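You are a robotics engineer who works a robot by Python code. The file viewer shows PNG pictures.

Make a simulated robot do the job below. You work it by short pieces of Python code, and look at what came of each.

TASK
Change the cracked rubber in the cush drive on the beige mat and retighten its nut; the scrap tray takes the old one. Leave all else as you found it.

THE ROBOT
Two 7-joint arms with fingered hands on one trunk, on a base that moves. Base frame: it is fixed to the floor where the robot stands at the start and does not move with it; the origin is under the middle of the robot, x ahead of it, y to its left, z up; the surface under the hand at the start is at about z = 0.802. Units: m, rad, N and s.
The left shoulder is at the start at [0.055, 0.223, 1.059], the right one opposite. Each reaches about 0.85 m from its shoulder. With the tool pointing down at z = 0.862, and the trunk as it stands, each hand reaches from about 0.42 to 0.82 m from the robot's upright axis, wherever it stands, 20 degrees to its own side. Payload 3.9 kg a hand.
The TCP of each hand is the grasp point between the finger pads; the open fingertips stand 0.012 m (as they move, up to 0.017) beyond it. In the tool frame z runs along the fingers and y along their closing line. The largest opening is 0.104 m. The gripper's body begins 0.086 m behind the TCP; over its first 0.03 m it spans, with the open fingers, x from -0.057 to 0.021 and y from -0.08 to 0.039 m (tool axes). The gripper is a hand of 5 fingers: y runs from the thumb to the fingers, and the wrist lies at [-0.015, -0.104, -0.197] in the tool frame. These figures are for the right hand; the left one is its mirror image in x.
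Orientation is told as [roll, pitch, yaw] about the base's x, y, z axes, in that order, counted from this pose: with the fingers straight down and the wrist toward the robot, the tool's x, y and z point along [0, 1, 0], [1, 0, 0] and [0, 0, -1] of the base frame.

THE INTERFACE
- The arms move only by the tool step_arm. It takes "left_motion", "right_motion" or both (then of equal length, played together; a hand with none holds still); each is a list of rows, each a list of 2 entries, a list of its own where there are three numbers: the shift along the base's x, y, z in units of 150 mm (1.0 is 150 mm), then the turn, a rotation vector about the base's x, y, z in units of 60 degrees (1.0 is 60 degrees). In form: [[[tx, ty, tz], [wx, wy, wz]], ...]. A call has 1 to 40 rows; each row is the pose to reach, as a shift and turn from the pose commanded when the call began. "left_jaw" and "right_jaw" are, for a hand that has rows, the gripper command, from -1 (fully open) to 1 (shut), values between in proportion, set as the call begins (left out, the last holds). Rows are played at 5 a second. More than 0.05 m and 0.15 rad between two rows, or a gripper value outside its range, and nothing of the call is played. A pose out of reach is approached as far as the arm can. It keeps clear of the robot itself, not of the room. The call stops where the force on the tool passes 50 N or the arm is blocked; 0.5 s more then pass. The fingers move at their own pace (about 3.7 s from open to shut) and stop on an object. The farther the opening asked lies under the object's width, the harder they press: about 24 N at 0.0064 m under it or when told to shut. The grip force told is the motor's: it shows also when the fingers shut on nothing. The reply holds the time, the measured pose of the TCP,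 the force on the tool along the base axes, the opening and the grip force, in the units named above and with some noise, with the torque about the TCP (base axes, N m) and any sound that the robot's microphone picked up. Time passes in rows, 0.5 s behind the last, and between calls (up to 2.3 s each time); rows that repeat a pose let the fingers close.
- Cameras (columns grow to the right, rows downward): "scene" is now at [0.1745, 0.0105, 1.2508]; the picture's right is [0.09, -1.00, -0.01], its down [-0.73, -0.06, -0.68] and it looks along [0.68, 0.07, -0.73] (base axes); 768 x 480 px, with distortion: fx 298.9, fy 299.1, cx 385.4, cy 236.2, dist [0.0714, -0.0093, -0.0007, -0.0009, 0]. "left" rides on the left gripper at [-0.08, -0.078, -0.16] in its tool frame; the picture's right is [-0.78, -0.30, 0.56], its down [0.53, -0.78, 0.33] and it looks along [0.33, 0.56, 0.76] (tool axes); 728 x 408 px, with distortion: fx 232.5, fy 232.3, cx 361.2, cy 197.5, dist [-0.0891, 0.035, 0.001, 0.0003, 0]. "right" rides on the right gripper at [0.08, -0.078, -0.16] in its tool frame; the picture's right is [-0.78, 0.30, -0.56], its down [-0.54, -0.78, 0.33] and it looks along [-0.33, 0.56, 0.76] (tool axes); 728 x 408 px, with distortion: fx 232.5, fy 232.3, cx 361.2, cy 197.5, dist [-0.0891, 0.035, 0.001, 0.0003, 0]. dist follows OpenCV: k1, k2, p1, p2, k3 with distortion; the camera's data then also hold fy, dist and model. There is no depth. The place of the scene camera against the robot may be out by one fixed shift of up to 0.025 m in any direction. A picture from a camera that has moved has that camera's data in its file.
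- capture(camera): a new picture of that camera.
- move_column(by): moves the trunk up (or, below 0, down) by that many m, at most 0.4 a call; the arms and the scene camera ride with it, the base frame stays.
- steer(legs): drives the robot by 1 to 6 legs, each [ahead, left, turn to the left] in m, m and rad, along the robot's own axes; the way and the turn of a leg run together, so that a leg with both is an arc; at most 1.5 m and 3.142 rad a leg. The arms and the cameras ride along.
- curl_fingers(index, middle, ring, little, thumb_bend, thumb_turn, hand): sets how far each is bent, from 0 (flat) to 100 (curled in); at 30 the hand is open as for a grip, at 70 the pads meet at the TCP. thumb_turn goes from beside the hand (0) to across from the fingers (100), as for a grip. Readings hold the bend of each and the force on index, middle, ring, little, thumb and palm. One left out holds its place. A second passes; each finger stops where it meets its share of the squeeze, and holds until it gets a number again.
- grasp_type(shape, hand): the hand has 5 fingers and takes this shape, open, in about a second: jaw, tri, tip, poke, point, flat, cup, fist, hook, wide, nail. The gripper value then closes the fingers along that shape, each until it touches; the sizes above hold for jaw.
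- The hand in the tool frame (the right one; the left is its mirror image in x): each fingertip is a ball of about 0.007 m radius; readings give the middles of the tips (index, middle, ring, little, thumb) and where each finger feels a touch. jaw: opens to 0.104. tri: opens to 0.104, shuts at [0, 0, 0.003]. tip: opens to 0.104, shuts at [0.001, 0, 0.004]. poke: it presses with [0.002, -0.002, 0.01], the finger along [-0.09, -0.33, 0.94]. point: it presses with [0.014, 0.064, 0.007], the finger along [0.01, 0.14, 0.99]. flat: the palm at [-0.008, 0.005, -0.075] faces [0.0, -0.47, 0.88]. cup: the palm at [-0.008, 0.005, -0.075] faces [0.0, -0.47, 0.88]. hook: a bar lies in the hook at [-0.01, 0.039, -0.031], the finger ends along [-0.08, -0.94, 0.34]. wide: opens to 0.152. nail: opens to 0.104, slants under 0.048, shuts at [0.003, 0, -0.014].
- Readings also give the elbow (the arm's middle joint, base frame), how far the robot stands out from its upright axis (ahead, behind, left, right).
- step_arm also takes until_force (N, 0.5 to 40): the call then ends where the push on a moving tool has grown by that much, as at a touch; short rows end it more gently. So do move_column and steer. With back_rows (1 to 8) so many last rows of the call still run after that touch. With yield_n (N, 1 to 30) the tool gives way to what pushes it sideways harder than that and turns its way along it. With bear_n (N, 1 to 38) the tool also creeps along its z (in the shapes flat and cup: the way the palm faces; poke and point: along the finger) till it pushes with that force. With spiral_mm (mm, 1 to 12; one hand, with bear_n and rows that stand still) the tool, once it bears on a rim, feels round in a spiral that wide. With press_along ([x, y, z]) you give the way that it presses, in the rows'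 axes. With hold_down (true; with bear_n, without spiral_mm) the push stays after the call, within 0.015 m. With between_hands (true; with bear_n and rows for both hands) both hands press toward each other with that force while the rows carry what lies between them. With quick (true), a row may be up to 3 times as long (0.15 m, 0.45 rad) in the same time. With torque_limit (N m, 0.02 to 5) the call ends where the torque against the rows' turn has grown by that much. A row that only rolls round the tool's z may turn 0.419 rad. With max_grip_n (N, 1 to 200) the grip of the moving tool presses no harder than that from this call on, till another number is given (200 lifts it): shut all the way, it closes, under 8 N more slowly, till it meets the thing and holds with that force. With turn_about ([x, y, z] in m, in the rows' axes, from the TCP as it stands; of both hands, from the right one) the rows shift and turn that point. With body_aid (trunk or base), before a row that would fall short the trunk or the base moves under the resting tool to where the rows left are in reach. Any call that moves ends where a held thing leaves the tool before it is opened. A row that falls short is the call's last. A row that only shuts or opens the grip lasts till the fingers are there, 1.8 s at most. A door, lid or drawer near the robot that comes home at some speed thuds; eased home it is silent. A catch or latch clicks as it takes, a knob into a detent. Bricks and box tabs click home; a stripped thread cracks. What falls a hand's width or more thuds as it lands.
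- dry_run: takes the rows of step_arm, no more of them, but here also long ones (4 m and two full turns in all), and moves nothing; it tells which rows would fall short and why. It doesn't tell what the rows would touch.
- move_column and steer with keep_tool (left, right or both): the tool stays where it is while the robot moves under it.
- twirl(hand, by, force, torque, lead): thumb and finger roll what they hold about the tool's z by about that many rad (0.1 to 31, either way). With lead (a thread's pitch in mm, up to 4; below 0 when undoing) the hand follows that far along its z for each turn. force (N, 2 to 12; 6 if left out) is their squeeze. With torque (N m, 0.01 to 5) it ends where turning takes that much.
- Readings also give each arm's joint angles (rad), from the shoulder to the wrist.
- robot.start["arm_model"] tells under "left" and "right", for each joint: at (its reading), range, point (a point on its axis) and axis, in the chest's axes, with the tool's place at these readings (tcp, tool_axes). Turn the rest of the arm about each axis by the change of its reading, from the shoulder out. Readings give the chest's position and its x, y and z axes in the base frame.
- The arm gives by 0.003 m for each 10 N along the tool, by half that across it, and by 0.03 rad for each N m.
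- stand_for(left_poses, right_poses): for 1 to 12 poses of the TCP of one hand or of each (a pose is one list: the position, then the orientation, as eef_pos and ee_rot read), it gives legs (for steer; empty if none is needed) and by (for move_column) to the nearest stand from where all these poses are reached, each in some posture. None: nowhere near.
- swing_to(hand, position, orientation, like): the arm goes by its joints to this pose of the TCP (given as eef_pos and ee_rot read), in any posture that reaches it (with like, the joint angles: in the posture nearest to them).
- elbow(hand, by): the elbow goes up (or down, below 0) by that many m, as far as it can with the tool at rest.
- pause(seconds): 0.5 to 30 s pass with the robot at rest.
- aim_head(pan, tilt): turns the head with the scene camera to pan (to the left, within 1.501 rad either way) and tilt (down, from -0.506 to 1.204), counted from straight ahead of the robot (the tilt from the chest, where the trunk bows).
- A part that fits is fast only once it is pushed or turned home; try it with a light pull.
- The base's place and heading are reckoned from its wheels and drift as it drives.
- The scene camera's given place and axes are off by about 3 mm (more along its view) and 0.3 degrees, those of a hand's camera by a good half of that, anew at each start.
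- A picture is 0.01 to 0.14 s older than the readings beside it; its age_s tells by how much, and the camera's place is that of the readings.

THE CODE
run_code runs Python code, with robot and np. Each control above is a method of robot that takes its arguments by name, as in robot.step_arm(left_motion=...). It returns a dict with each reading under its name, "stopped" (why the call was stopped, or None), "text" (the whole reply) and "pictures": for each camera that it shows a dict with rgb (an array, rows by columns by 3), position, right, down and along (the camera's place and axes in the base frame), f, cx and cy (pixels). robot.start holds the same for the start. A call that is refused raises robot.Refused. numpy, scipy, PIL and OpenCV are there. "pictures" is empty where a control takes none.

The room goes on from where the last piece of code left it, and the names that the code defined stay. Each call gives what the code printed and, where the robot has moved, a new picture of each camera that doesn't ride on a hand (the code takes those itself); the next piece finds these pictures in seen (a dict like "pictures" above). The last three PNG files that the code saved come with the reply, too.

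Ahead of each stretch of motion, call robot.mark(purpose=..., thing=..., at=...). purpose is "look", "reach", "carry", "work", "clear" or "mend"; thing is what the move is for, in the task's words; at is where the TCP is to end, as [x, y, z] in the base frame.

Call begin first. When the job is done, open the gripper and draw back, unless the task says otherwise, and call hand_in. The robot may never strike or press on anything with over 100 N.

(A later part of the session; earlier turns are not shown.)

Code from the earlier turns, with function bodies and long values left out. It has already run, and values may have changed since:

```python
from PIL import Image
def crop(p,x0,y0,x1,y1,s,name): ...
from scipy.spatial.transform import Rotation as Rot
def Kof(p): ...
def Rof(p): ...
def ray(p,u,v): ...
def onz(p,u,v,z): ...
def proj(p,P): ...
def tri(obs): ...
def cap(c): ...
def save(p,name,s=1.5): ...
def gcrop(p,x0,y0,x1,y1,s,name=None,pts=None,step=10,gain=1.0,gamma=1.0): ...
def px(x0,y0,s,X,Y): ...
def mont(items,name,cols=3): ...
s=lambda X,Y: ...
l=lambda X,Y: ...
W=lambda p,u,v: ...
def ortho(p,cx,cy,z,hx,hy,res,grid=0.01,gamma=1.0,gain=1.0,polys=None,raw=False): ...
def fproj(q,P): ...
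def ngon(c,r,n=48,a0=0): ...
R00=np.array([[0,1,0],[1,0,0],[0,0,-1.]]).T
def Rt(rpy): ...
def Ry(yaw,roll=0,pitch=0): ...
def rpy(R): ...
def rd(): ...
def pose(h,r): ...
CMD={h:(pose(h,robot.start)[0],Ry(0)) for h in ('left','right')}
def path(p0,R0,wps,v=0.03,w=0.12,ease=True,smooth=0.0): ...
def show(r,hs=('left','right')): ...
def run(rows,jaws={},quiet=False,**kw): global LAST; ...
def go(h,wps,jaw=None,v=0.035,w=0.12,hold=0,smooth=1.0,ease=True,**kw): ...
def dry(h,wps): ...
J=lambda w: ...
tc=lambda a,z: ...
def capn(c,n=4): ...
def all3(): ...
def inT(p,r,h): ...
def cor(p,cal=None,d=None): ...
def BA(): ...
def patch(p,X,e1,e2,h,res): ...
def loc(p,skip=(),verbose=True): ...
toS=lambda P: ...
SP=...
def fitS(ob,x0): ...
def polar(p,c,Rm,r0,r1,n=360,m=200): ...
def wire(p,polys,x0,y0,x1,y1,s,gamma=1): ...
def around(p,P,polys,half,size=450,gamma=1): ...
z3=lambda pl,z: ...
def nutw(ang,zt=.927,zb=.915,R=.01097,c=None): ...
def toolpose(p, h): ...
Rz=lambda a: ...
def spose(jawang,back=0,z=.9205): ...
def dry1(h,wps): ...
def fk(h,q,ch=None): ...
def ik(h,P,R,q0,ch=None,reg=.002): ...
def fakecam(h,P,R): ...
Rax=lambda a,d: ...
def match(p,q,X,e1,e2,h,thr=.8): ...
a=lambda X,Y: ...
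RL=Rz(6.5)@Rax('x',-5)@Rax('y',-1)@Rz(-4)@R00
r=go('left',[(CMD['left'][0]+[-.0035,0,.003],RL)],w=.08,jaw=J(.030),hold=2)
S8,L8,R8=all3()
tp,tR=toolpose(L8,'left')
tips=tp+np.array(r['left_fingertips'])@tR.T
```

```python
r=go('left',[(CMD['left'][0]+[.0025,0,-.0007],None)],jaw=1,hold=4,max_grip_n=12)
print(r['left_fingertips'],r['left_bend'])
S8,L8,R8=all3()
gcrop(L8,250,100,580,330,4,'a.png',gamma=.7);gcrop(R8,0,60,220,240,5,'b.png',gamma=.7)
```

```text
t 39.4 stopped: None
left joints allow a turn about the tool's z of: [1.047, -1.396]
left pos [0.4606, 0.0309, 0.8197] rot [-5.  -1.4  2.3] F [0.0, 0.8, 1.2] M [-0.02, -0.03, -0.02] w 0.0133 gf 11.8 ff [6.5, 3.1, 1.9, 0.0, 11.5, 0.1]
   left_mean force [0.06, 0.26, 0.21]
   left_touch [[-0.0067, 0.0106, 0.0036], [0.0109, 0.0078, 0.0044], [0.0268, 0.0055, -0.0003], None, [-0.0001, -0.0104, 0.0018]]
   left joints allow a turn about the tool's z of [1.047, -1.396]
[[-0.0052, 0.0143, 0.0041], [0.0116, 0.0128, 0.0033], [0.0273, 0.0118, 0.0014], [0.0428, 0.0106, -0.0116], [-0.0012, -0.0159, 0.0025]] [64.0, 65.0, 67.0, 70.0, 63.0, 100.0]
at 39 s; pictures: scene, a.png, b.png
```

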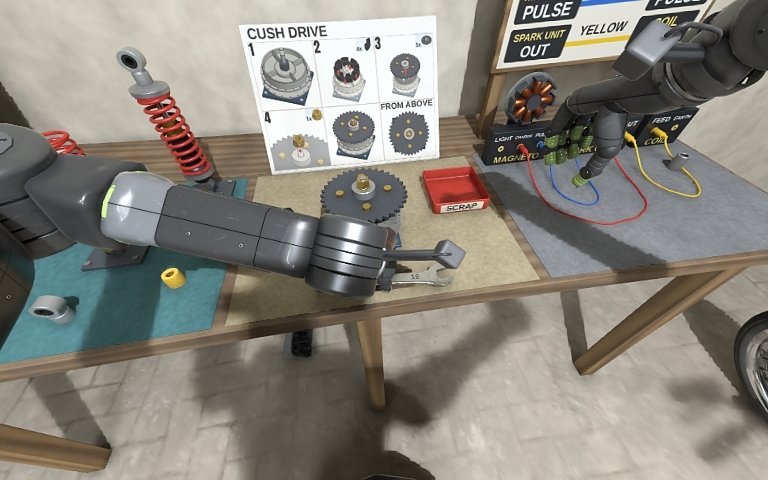

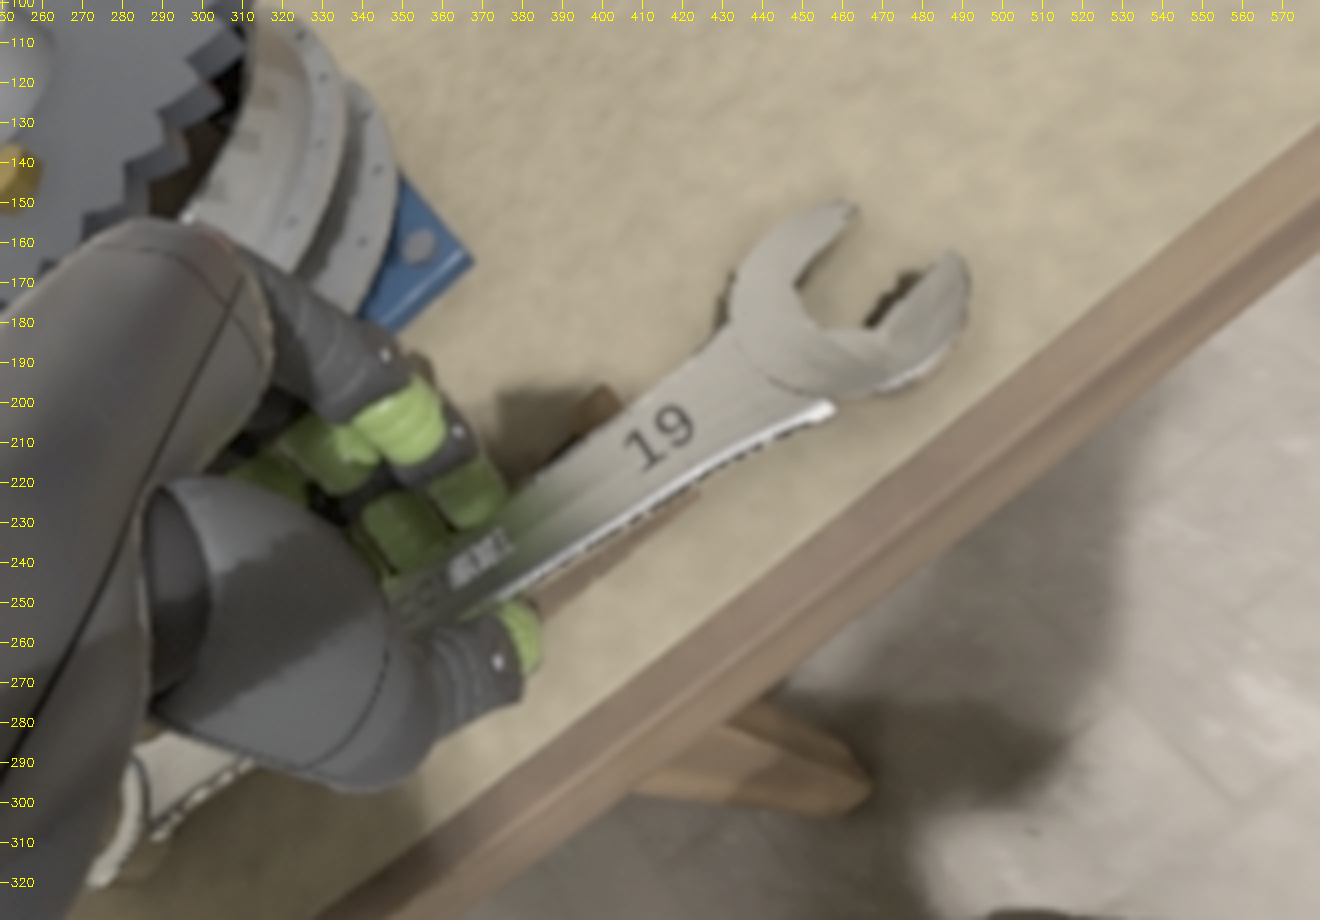

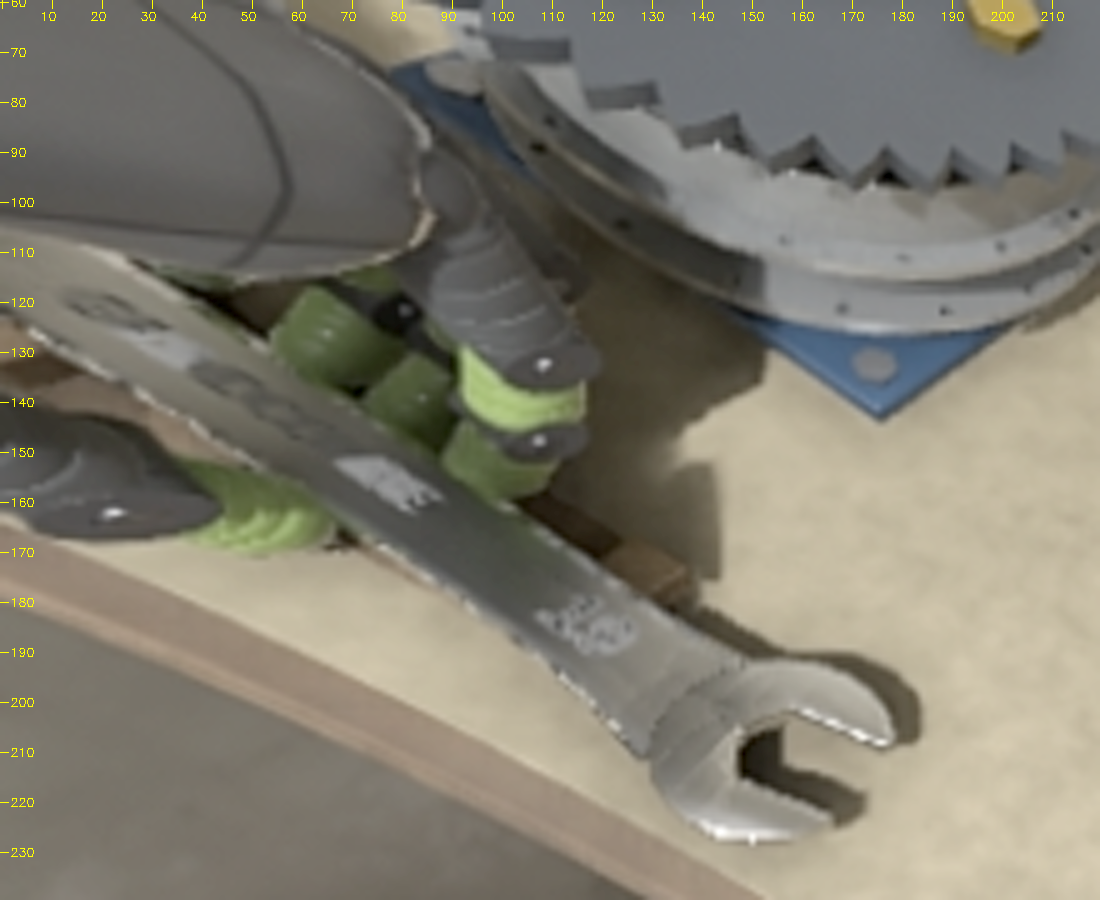

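```python
C=np.array([.5884,.0846])
r8=r;tp8,tR8=pose('left',r)
Rrel=tR8.T@Rz(-82.5);jt=np.array([-.093,.011,-.005])
T=spose(-100,.036,.926)
robot.mark(purpose='carry',thing='spanner',at=list(map(float,spose(-100)[0])))
p=CMD['left'][0]
r=go('left',[(p+[0,0,.002],None),(p+[0,0,.008],None)],v=[.001,.004],jaw=1,max_grip_n=200,ease=False)
if r['left_width']>.011 and r['left_finger forces'][4]>12:
    r=go('left',[(p+[-.008,-.002,.035],None),(p+[-.008,-.002,.11],None),(p+[.04,.06,.14],Rz(-8)@RL),(T[0]+[-.01,0,.035],T[1]),T],v=[.015,.025,.025,.028,.012],hold=2)
print(r['left_fingertips'],T[0])
S9,L9,R9=all3()
gcrop(L9,250,60,580,330,4,'a.png',gamma=.7);gcrop(R9,60,0,280,140,5,'b.png',gamma=.7);gcrop(S9,240,140,420,240,6,'c.png')
```

```text
t 40.7 stopped: None
left joints allow a turn about the tool's z of: [4.363, -1.396]
left pos [0.4619, 0.0305, 0.8281] rot [-5.  -1.3  2.6] F [-0.5, -0.4, -2.3] M [0.02, -0.03, 0.0] w 0.0112 gf 24.0 ff [14.1, 6.5, 3.7, 0.0, 24.2, 0.0]
   left_touch [[-0.0067, 0.0104, 0.0044], [0.0101, 0.0079, 0.0036], [0.0268, 0.0061, -0.0001], None, [-0.0013, -0.0103, 0.0029]]
   left joints allow a turn about the tool's z of [4.363, -1.396]
t 45.6 stopped: None
left joints allow a turn about the tool's z of: [1.222, -2.443]
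left pos [0.6315, 0.2051, 0.9143] rot [ -5.2  -1.4 -29.8] F [0.1, 0.2, -1.3] M [-0.01, 0.04, -0.01] w 0.0104 gf 24.2 ff [13.2, 7.0, 3.3, 0.1, 23.5, 0.0]
   left_mean force [-0.08, 0.11, -1.44]
   left_touch [[-0.0042, 0.0102, 0.0043], [0.0099, 0.0081, 0.0046], [0.027, 0.0052, 0.0002], None, [0.0011, -0.0121, 0.0032]]
   left joints allow a turn about the tool's z of [1.222, -2.443]
[[-0.0044, 0.0137, 0.0035], [0.011, 0.0115, 0.0043], [0.0284, 0.0105, 0.0], [0.0438, 0.0084, -0.0121], [0.0001, -0.0152, 0.0027]] [0.6317 0.2052 0.9127]
at 46 s; pictures: scene, a.png, b.png, c.png
```

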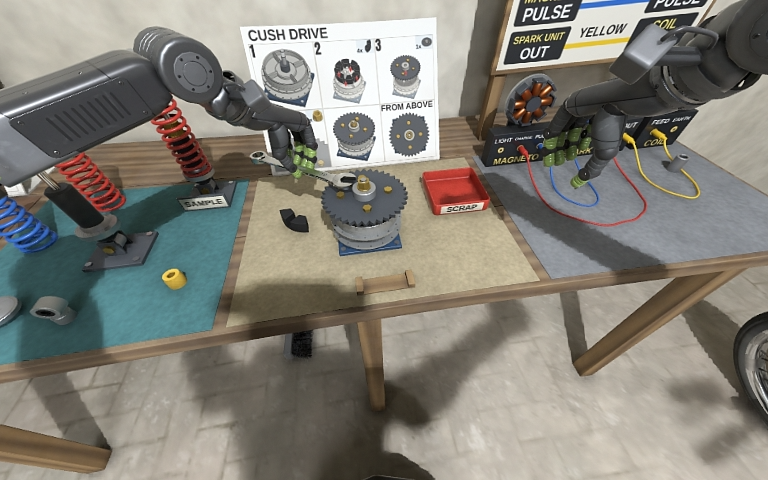

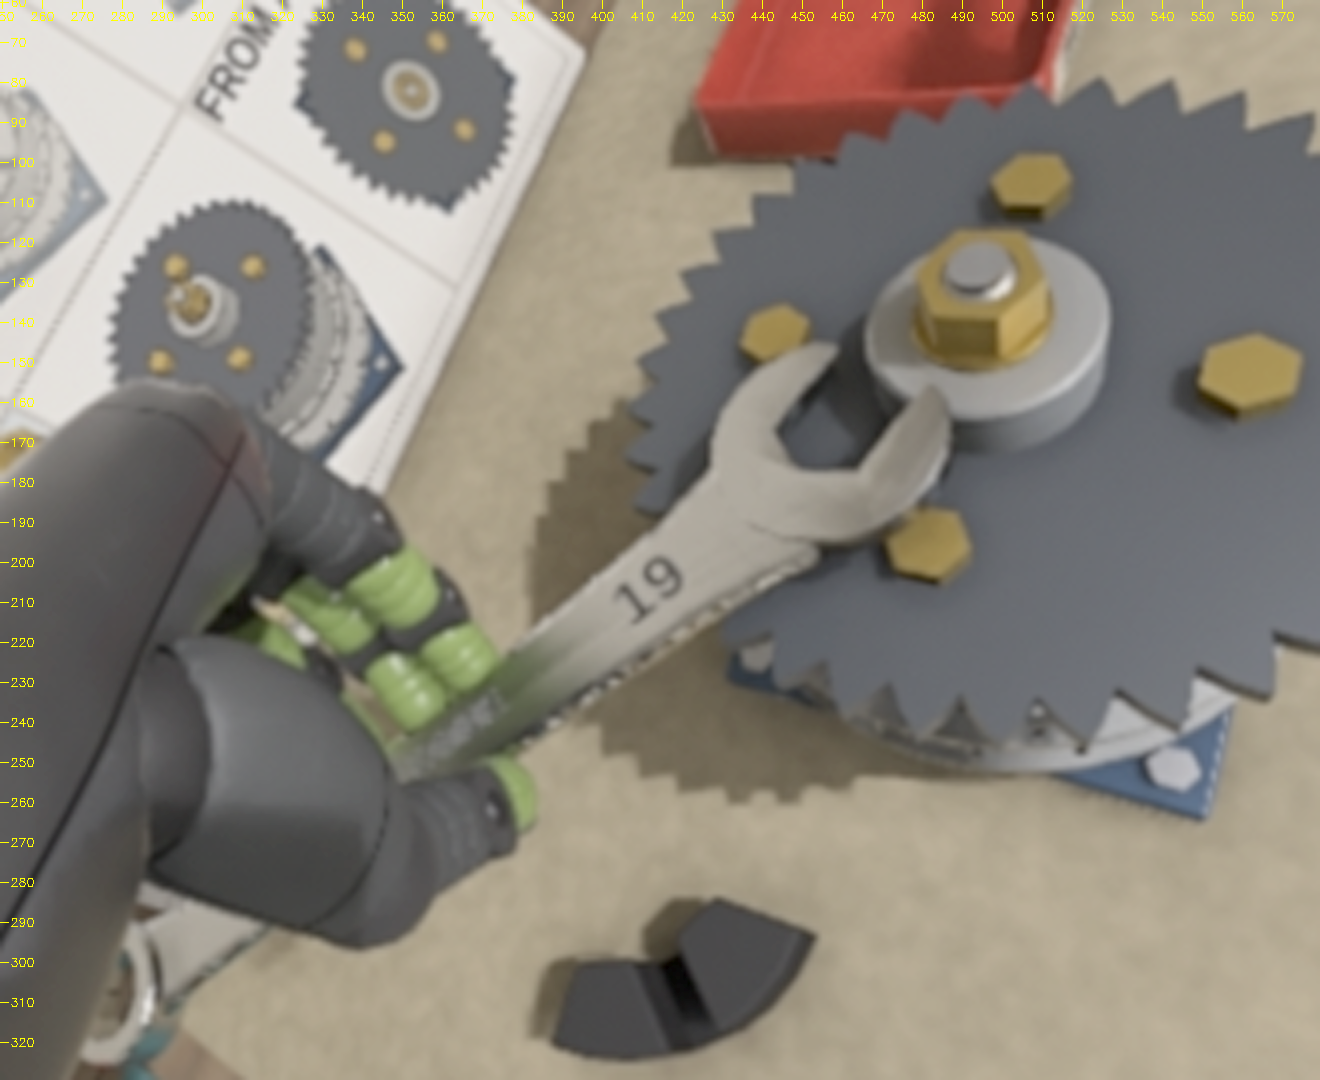

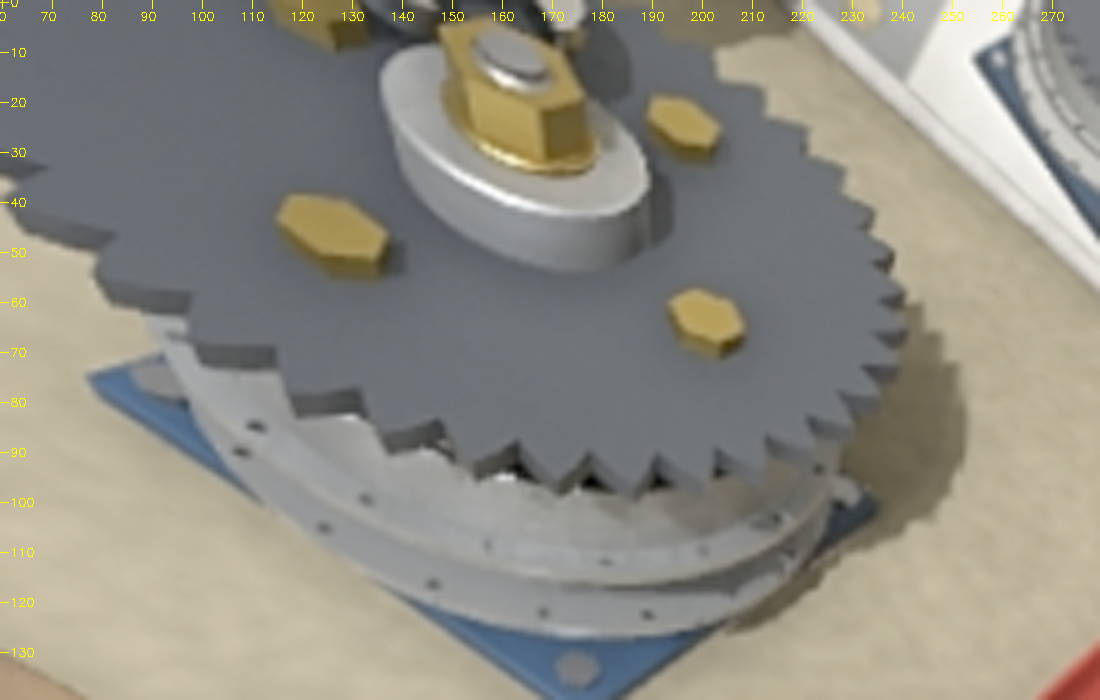

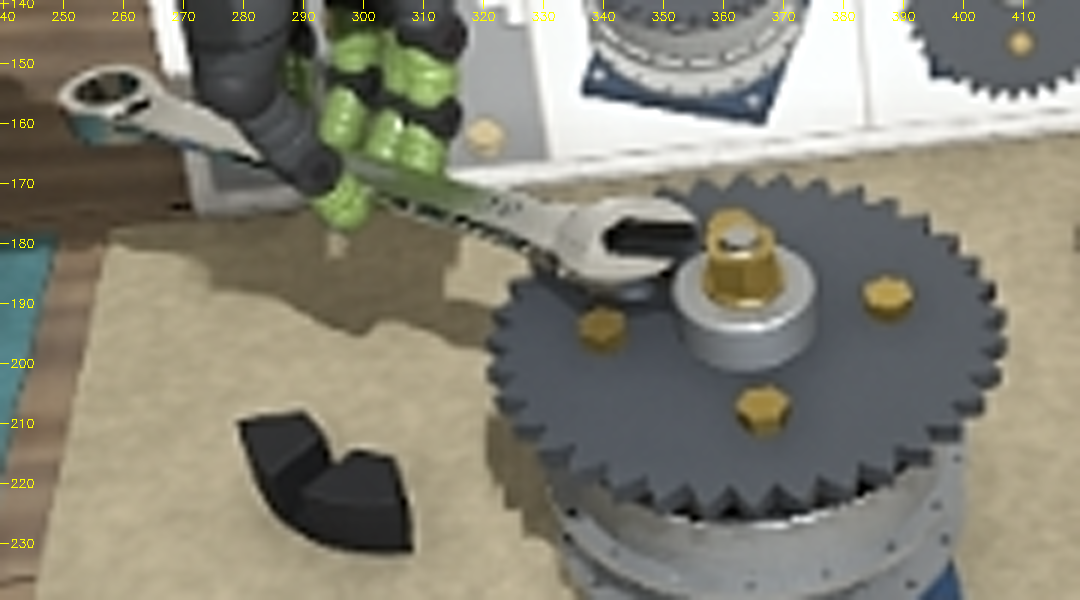

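```python
r9=r
jc=np.array([.2010,.0040,-.002]);ja=Rz(15)[:,0];jn=Rz(15)[:,1]
SP.update({'tipF':jc+.0143*ja+.010*jn,'tipN':jc+.0143*ja-.010*jn,'inF':jc-.0058*ja+.010*jn,'inN':jc-.0058*ja-.010*jn,'thr':jc-.0115*ja,'jaw':jc+[0,0,-.004]})
for p in (S9,L9,R9): loc(p)
a=lambda X,Y:px(240,140,6,X,Y);b=lambda X,Y:px(250,60,4,X,Y)
xs=fitS([('ring',S9,a(107,88)),('n19',S9,a(507,206)),('tipF',S9,a(703,222)),('tipN',S9,a(682,260)),('inF',S9,a(622,219)),('inN',S9,a(606,252)),
 ('n19',L9,b(648,589)),('tipF',L9,b(838,346)),('tipN',L9,b(930,385)),('inF',L9,b(774,428)),('inN',L9,b(860,469))],[.66,.3,.92,0,0,-2])
RS=Rot.from_euler('xyz',xs[3:]).as_matrix();print(xs[:3]+RS@SP['jaw'])
def spw(xs):
    RS=Rot.from_euler('xyz',xs[3:]).as_matrix()
    return [[xs[:3]+RS@(SP[k]+[0,0,dz]) for k in ('tipF','inF','thr','inN','tipN','inN','thr','inF')] for dz in (0,-.008)]+[[xs[:3]+RS@np.array([*q,0]) for q in ngon((0,0),.0105)]]
W_=spw(xs)+nutw(20,.9262,.9135)+[z3(ngon(C,.021),.9115)]
mont([wire(L9,W_,410,100,540,210,6,.7),wire(S9,W_,325,160,385,205,12)],'a.png',2)
Image.fromarray(wire(L9,W_,250,270,330,340,6,.7)).save('b.png')
```

```text
scene [ 0.     -0.0001  0.0001 -0.0002 -0.     -0.0002] {'br': 0.1, 'bn': 0.1, 'bf': 0.1, 'basebolt_l': 0.1, 'basebolt_r': 0.0, 'mat_nl': 0.1, 'mat_nr': 0.0, 'card0': 0.1, 'card1': 0.0, 'card3': 0.0, 'card5': 0.0}
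left [ 0.0003 -0.0005  0.     -0.0007  0.001  -0.0002] {'br': 0.3, 'bn': 0.3, 'card0': 0.3, 'card1': 0.3, 'card5': 0.1}
right [ 0.0004 -0.0002  0.      0.0015  0.0007 -0.001 ] {'br': 0.1, 'bn': 0.1, 'bf': 0.2, 'mat_nr': 0.1, 'card0': 0.1}
[0.6692 0.3064 0.9139] [  -3.3918   -1.8839 -111.4872] [-0.1  0.1 -0.6  0.3 -1.9  0.4 -1.6  0.2  0.9 -0.3  0.1  0.3  1.4 -1.4 -0.1  0.4 -0.6  0.  -0.1 -0.5 -0.2  0.1]
[0.5989 0.1179 0.9143]
at 46 s; pictures: a.png, b.png
```

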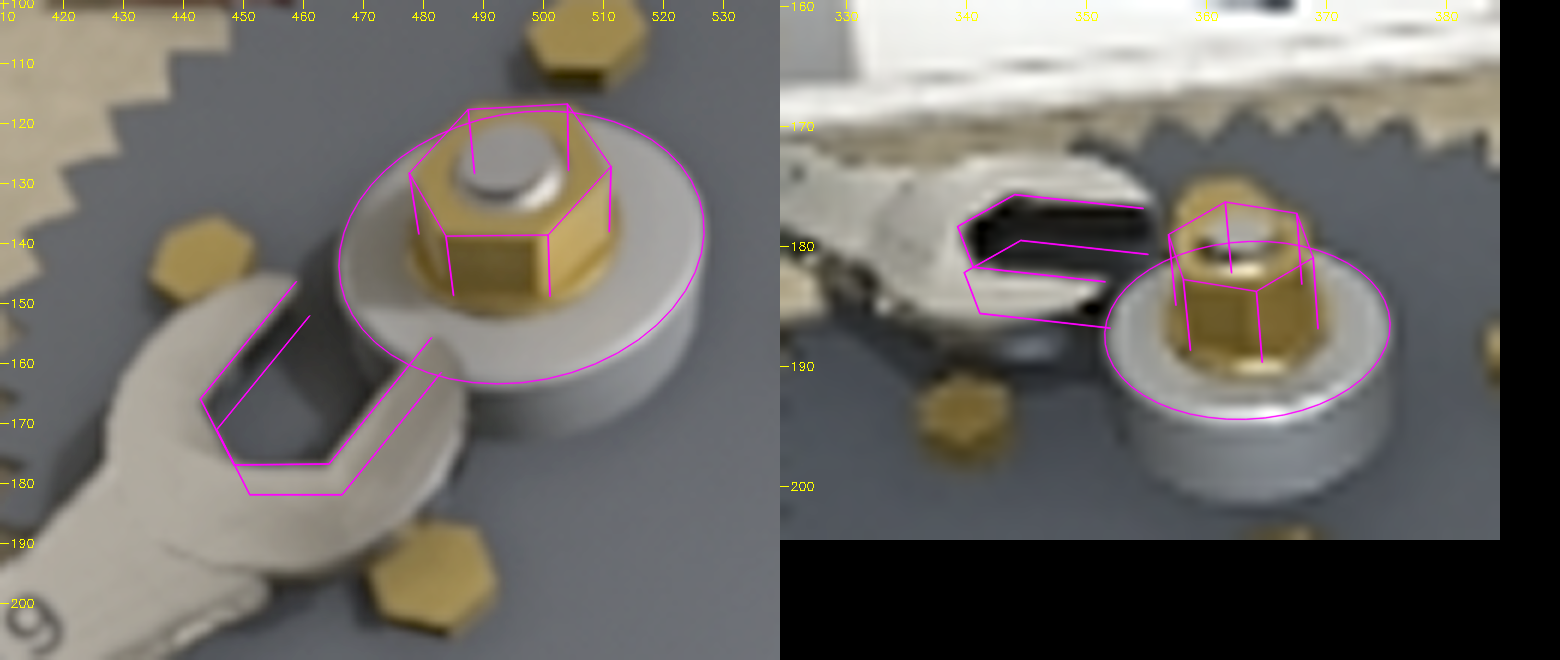

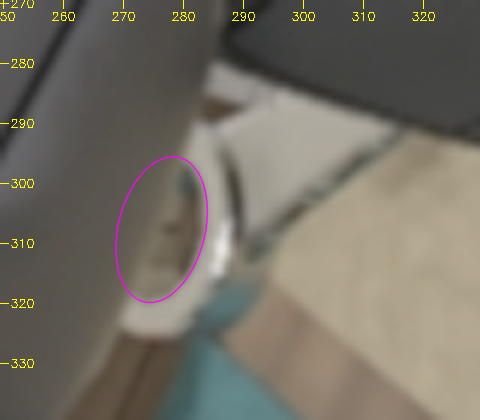

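```python
tp,tR=toolpose(L9,'left');Rrel=tR.T@RS;jt=tR.T@(xs[:3]+RS@SP['jaw']-tp);print(jt,tp,CMD['left'][0])
OFF={}
def setoff(h,tp,tR): OFF[h]=(CMD[h][0]-tp,CMD[h][1]@tR.T)
def A(h,P,R): return np.array(P)+OFF[h][0],OFF[h][1]@R
setoff('left',tp,tR)
r=go('left',[A('left',*spose(-100,.033)),A('left',*spose(-100,.022))],v=.005,hold=2)
def look_sp(ang=20,zt=.9262):
    global S9,L9,R9,tp,tR
    S9,L9,R9=all3()
    for p in (S9,L9,R9): loc(p,verbose=False)
    tp,tR=toolpose(L9,'left');RS=tR@Rrel;j=tp+tR@jt;x=np.r_[j-RS@SP['jaw'],Rot.from_matrix(RS).as_euler('xyz')]
    print('jaw',j,'rel',RS.T@(j-[*C,.9205]),np.degrees(x[3:]))
    W_=spw(x)[:1]+nutw(ang,zt,zt-.0127)[:1]
    mont([around(L9,[*C,.92],W_,.04,700,.7),around(S9,[*C,.92],W_,.04,700),around(L9,[*C,.92],[],.04,700,.7),gcrop(R9,115,0,215,70,7)],'a.png',2)
look_sp()
```

```text
[-0.0912  0.0165  0.0092] [0.6301 0.2057 0.9147] [0.6317 0.2052 0.9127]
t 47.3 stopped: None
left joints allow a turn about the tool's z of: [1.396, -2.618]
left pos [0.6312, 0.192, 0.9225] rot [ -2.6  -4.4 -33.5] F [-0.2, -0.6, -1.9] M [-0.02, 0.0, 0.01] w 0.0104 gf 24.8 ff [12.8, 7.2, 3.8, 0.0, 23.9, 0.0]
   left_mean force [0.01, -0.15, -1.58]
   left_touch [[-0.0037, 0.0103, 0.0047], [0.0098, 0.0073, 0.0039], [0.0267, 0.0051, -0.0001], None, [0.0009, -0.0113, 0.0029]]
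   left joints allow a turn about the tool's z of [1.396, -2.618]
jaw [0.5933 0.1073 0.92  ] rel [-0.0226 -0.0052 -0.0007] [  -0.182     0.3771 -115.1168]
at 47 s; pictures: scene, a.png
```

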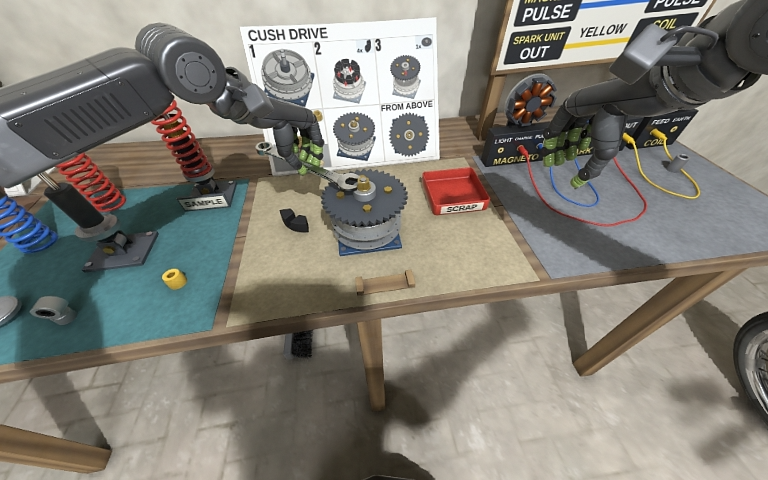

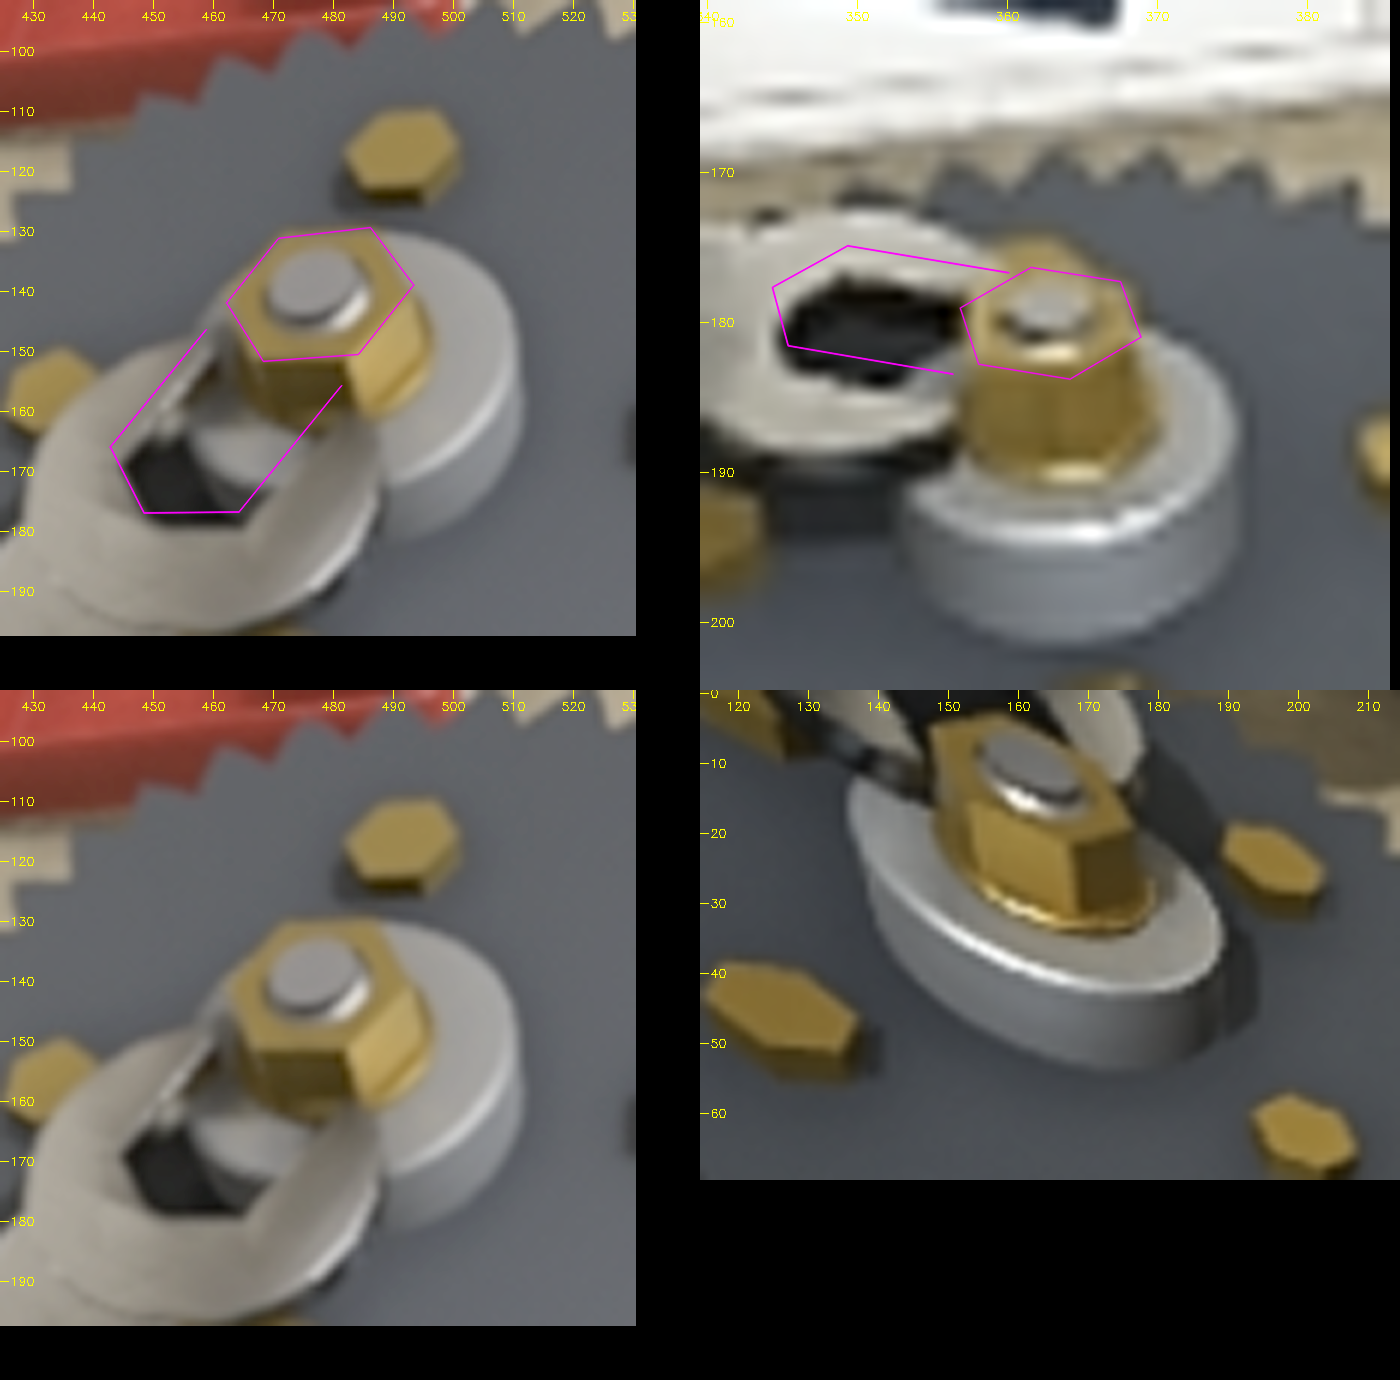

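```python
mont([gcrop(S9,250,135,310,175,10),gcrop(S9,310,160,370,200,10),gcrop(L9,395,135,495,225,6,gamma=.7),gcrop(R9,115,0,215,70,6)],'a.png',2)
```

```text
at 47 s; pictures: a.png
```

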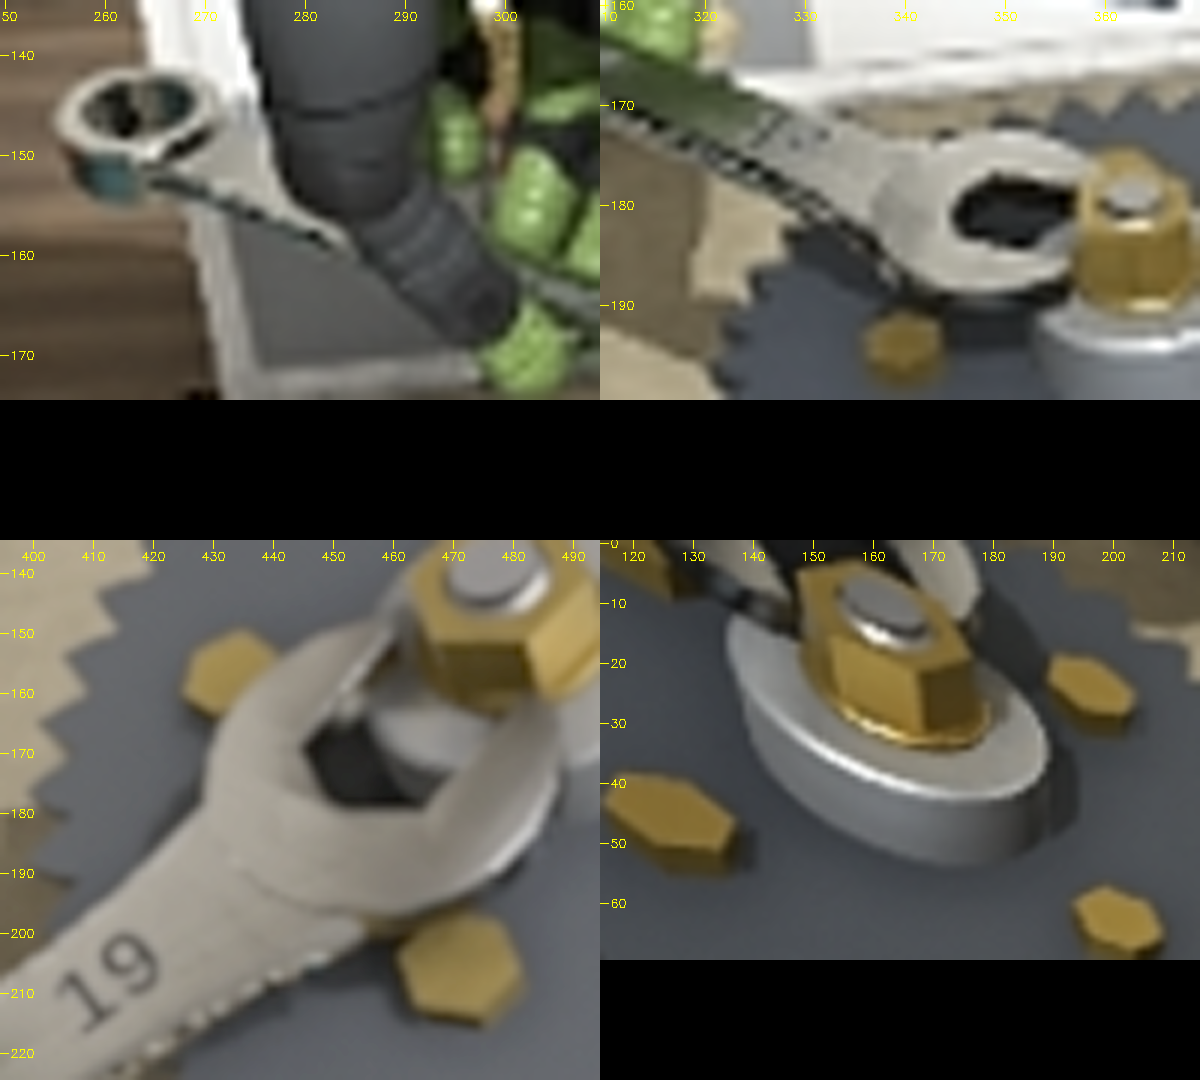

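```python
a=lambda X,Y:px(310,160,10,X-600,Y);b=lambda X,Y:px(395,135,6,X,Y-540)
xs=fitS([('ring',S9,px(250,135,10,135,109)),('n19',S9,a(796,132)),('inF',S9,a(992,176)),('thr',S9,a(948,203)),('inN',S9,a(962,240)),
 ('n19',L9,b(112,980)),('tipF',L9,b(393,628)),('tipN',L9,b(530,688)),('inF',L9,b(300,742)),('inN',L9,b(426,810)),('thr',L9,b(336,808))],xs)
RS=Rot.from_euler('xyz',xs[3:]).as_matrix();j=xs[:3]+RS@SP['jaw'];print(j,Rz(-100).T@(j-[*C,.9205]))
```

```text
[0.6742 0.2912 0.9308] [   1.1607    2.3628 -115.062 ] [-0.   0.  -0.6  0.4  0.6 -0.7 -0.  -0.5 -0.3 -0.1  0.9 -0.9  0.2  0.2 -0.1  0.1 -0.2  0.2  0.2  0.2 -0.6  0.3]
[0.5929 0.1077 0.9166] [-0.0236  0.0004 -0.0039]
at 47 s; pictures: none, as the robot has not moved
```

```python
Rrel=tR.T@RS;jt=tR.T@(j-tp);setoff('left',tp,tR)
r=go('left',[A('left',*spose(-100,.020,.921)),A('left',*spose(-100,-.001,.921))],v=.004,w=.02,until_force=4,smooth=0,hold=1)
look_sp()
```

```text
t 49.2 stopped: stopped in row 7 (left hand): the force on the tool changed by as much as was asked; the commanded pose now lies on the row's line, as far along as the tool got
left joints allow a turn about the tool's z of: [1.222, -2.618] | stopped in row 7 (left hand): the force on the tool changed by as much as was asked; the commanded pose now lies on the row's line, as far along as the tool got
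left pos [0.6286, 0.1842, 0.9246] rot [ -5.3  -3.6 -33.1] F [1.1, 0.9, -2.2] M [-0.05, 0.02, 0.11] w 0.0101 gf 23.8 ff [13.9, 7.3, 3.7, 0.0, 24.0, 0.0]
   left_touch [[-0.0041, 0.0095, 0.0045], [0.0108, 0.0078, 0.004], [0.0261, 0.0054, 0.0005], None, [0.0032, -0.0109, 0.0028]]
   left joints allow a turn about the tool's z of [1.222, -2.618]
jaw [0.591  0.0999 0.9209] rel [-0.015  -0.0041  0.0004] [  -0.0366   -0.2728 -114.8825]
at 49 s; pictures: scene, a.png
```

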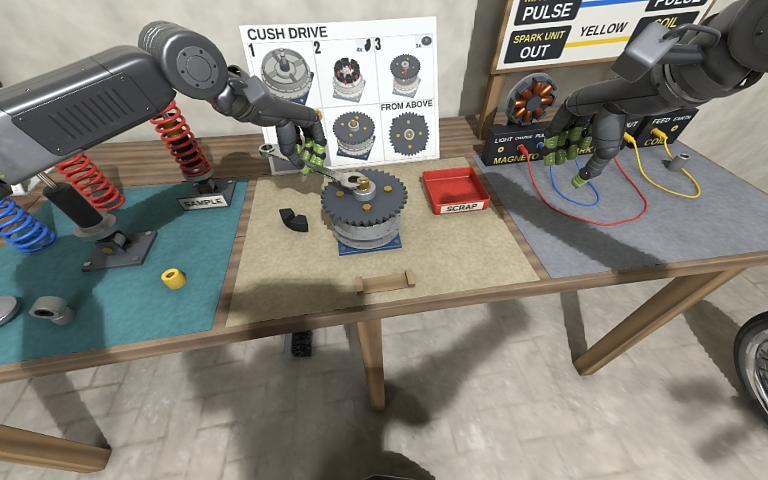

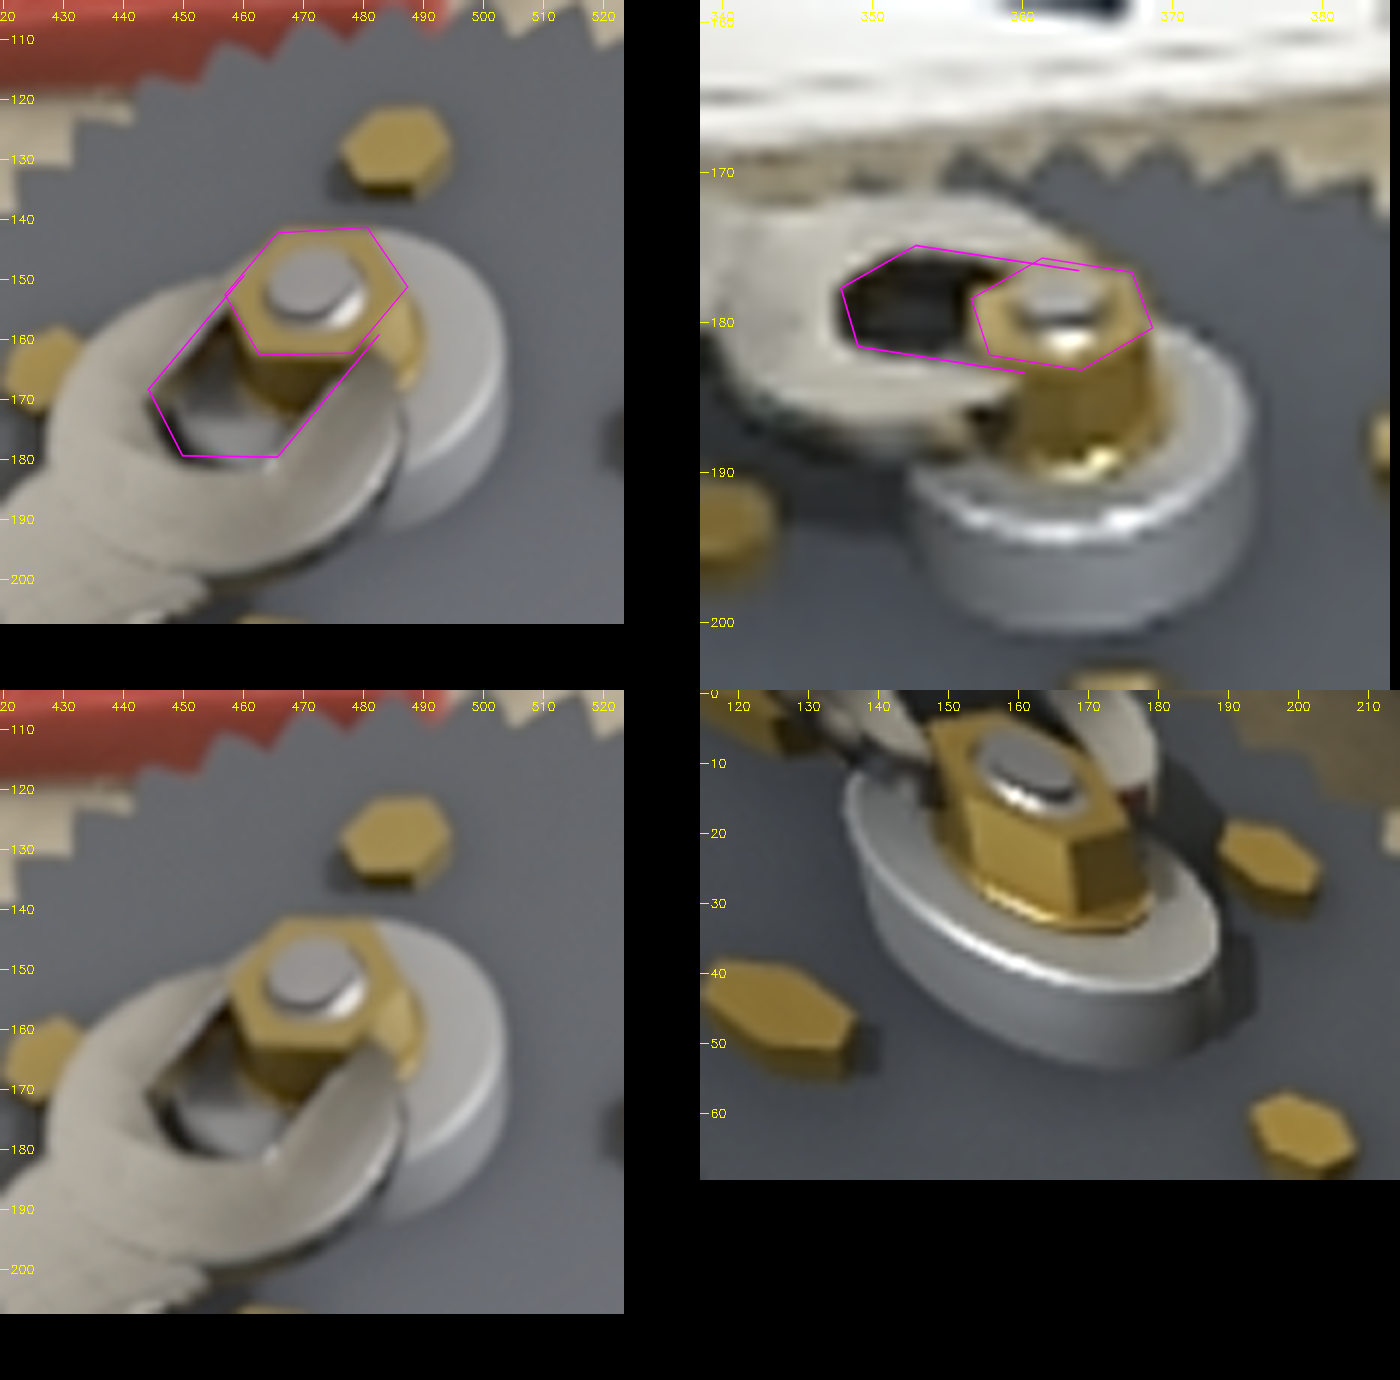

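```python
d=Rz(-100)[:,0];nn=Rz(-100)[:,1];p=CMD['left'][0]
r=go('left',[(p+.0008*nn+.001*d,None),(p+.0008*nn+.0175*d,None)],v=[.0013,.004],until_force=7,smooth=0,hold=1,ease=False)
look_sp()
```

```text
t 50.8 stopped: None
left joints allow a turn about the tool's z of: [1.396, -2.618]
left pos [0.6271, 0.1693, 0.9232] rot [ -5.4  -3.4 -33.1] F [2.2, 3.2, -1.8] M [-0.01, 0.03, 0.11] w 0.0093 gf 23.8 ff [13.6, 7.0, 2.5, 0.0, 22.2, 0.0]
   left_touch [[-0.007, 0.0098, 0.0035], [0.011, 0.0085, 0.0039], [0.0266, 0.0063, 0.0001], None, [0.0016, -0.011, 0.0034]]
   left joints allow a turn about the tool's z of [1.396, -2.618]
jaw [0.5897 0.0842 0.9205] rel [-0.0002  0.0013 -0.    ] [  -0.0507   -0.2611 -114.867 ]
at 51 s; pictures: scene, a.png
```

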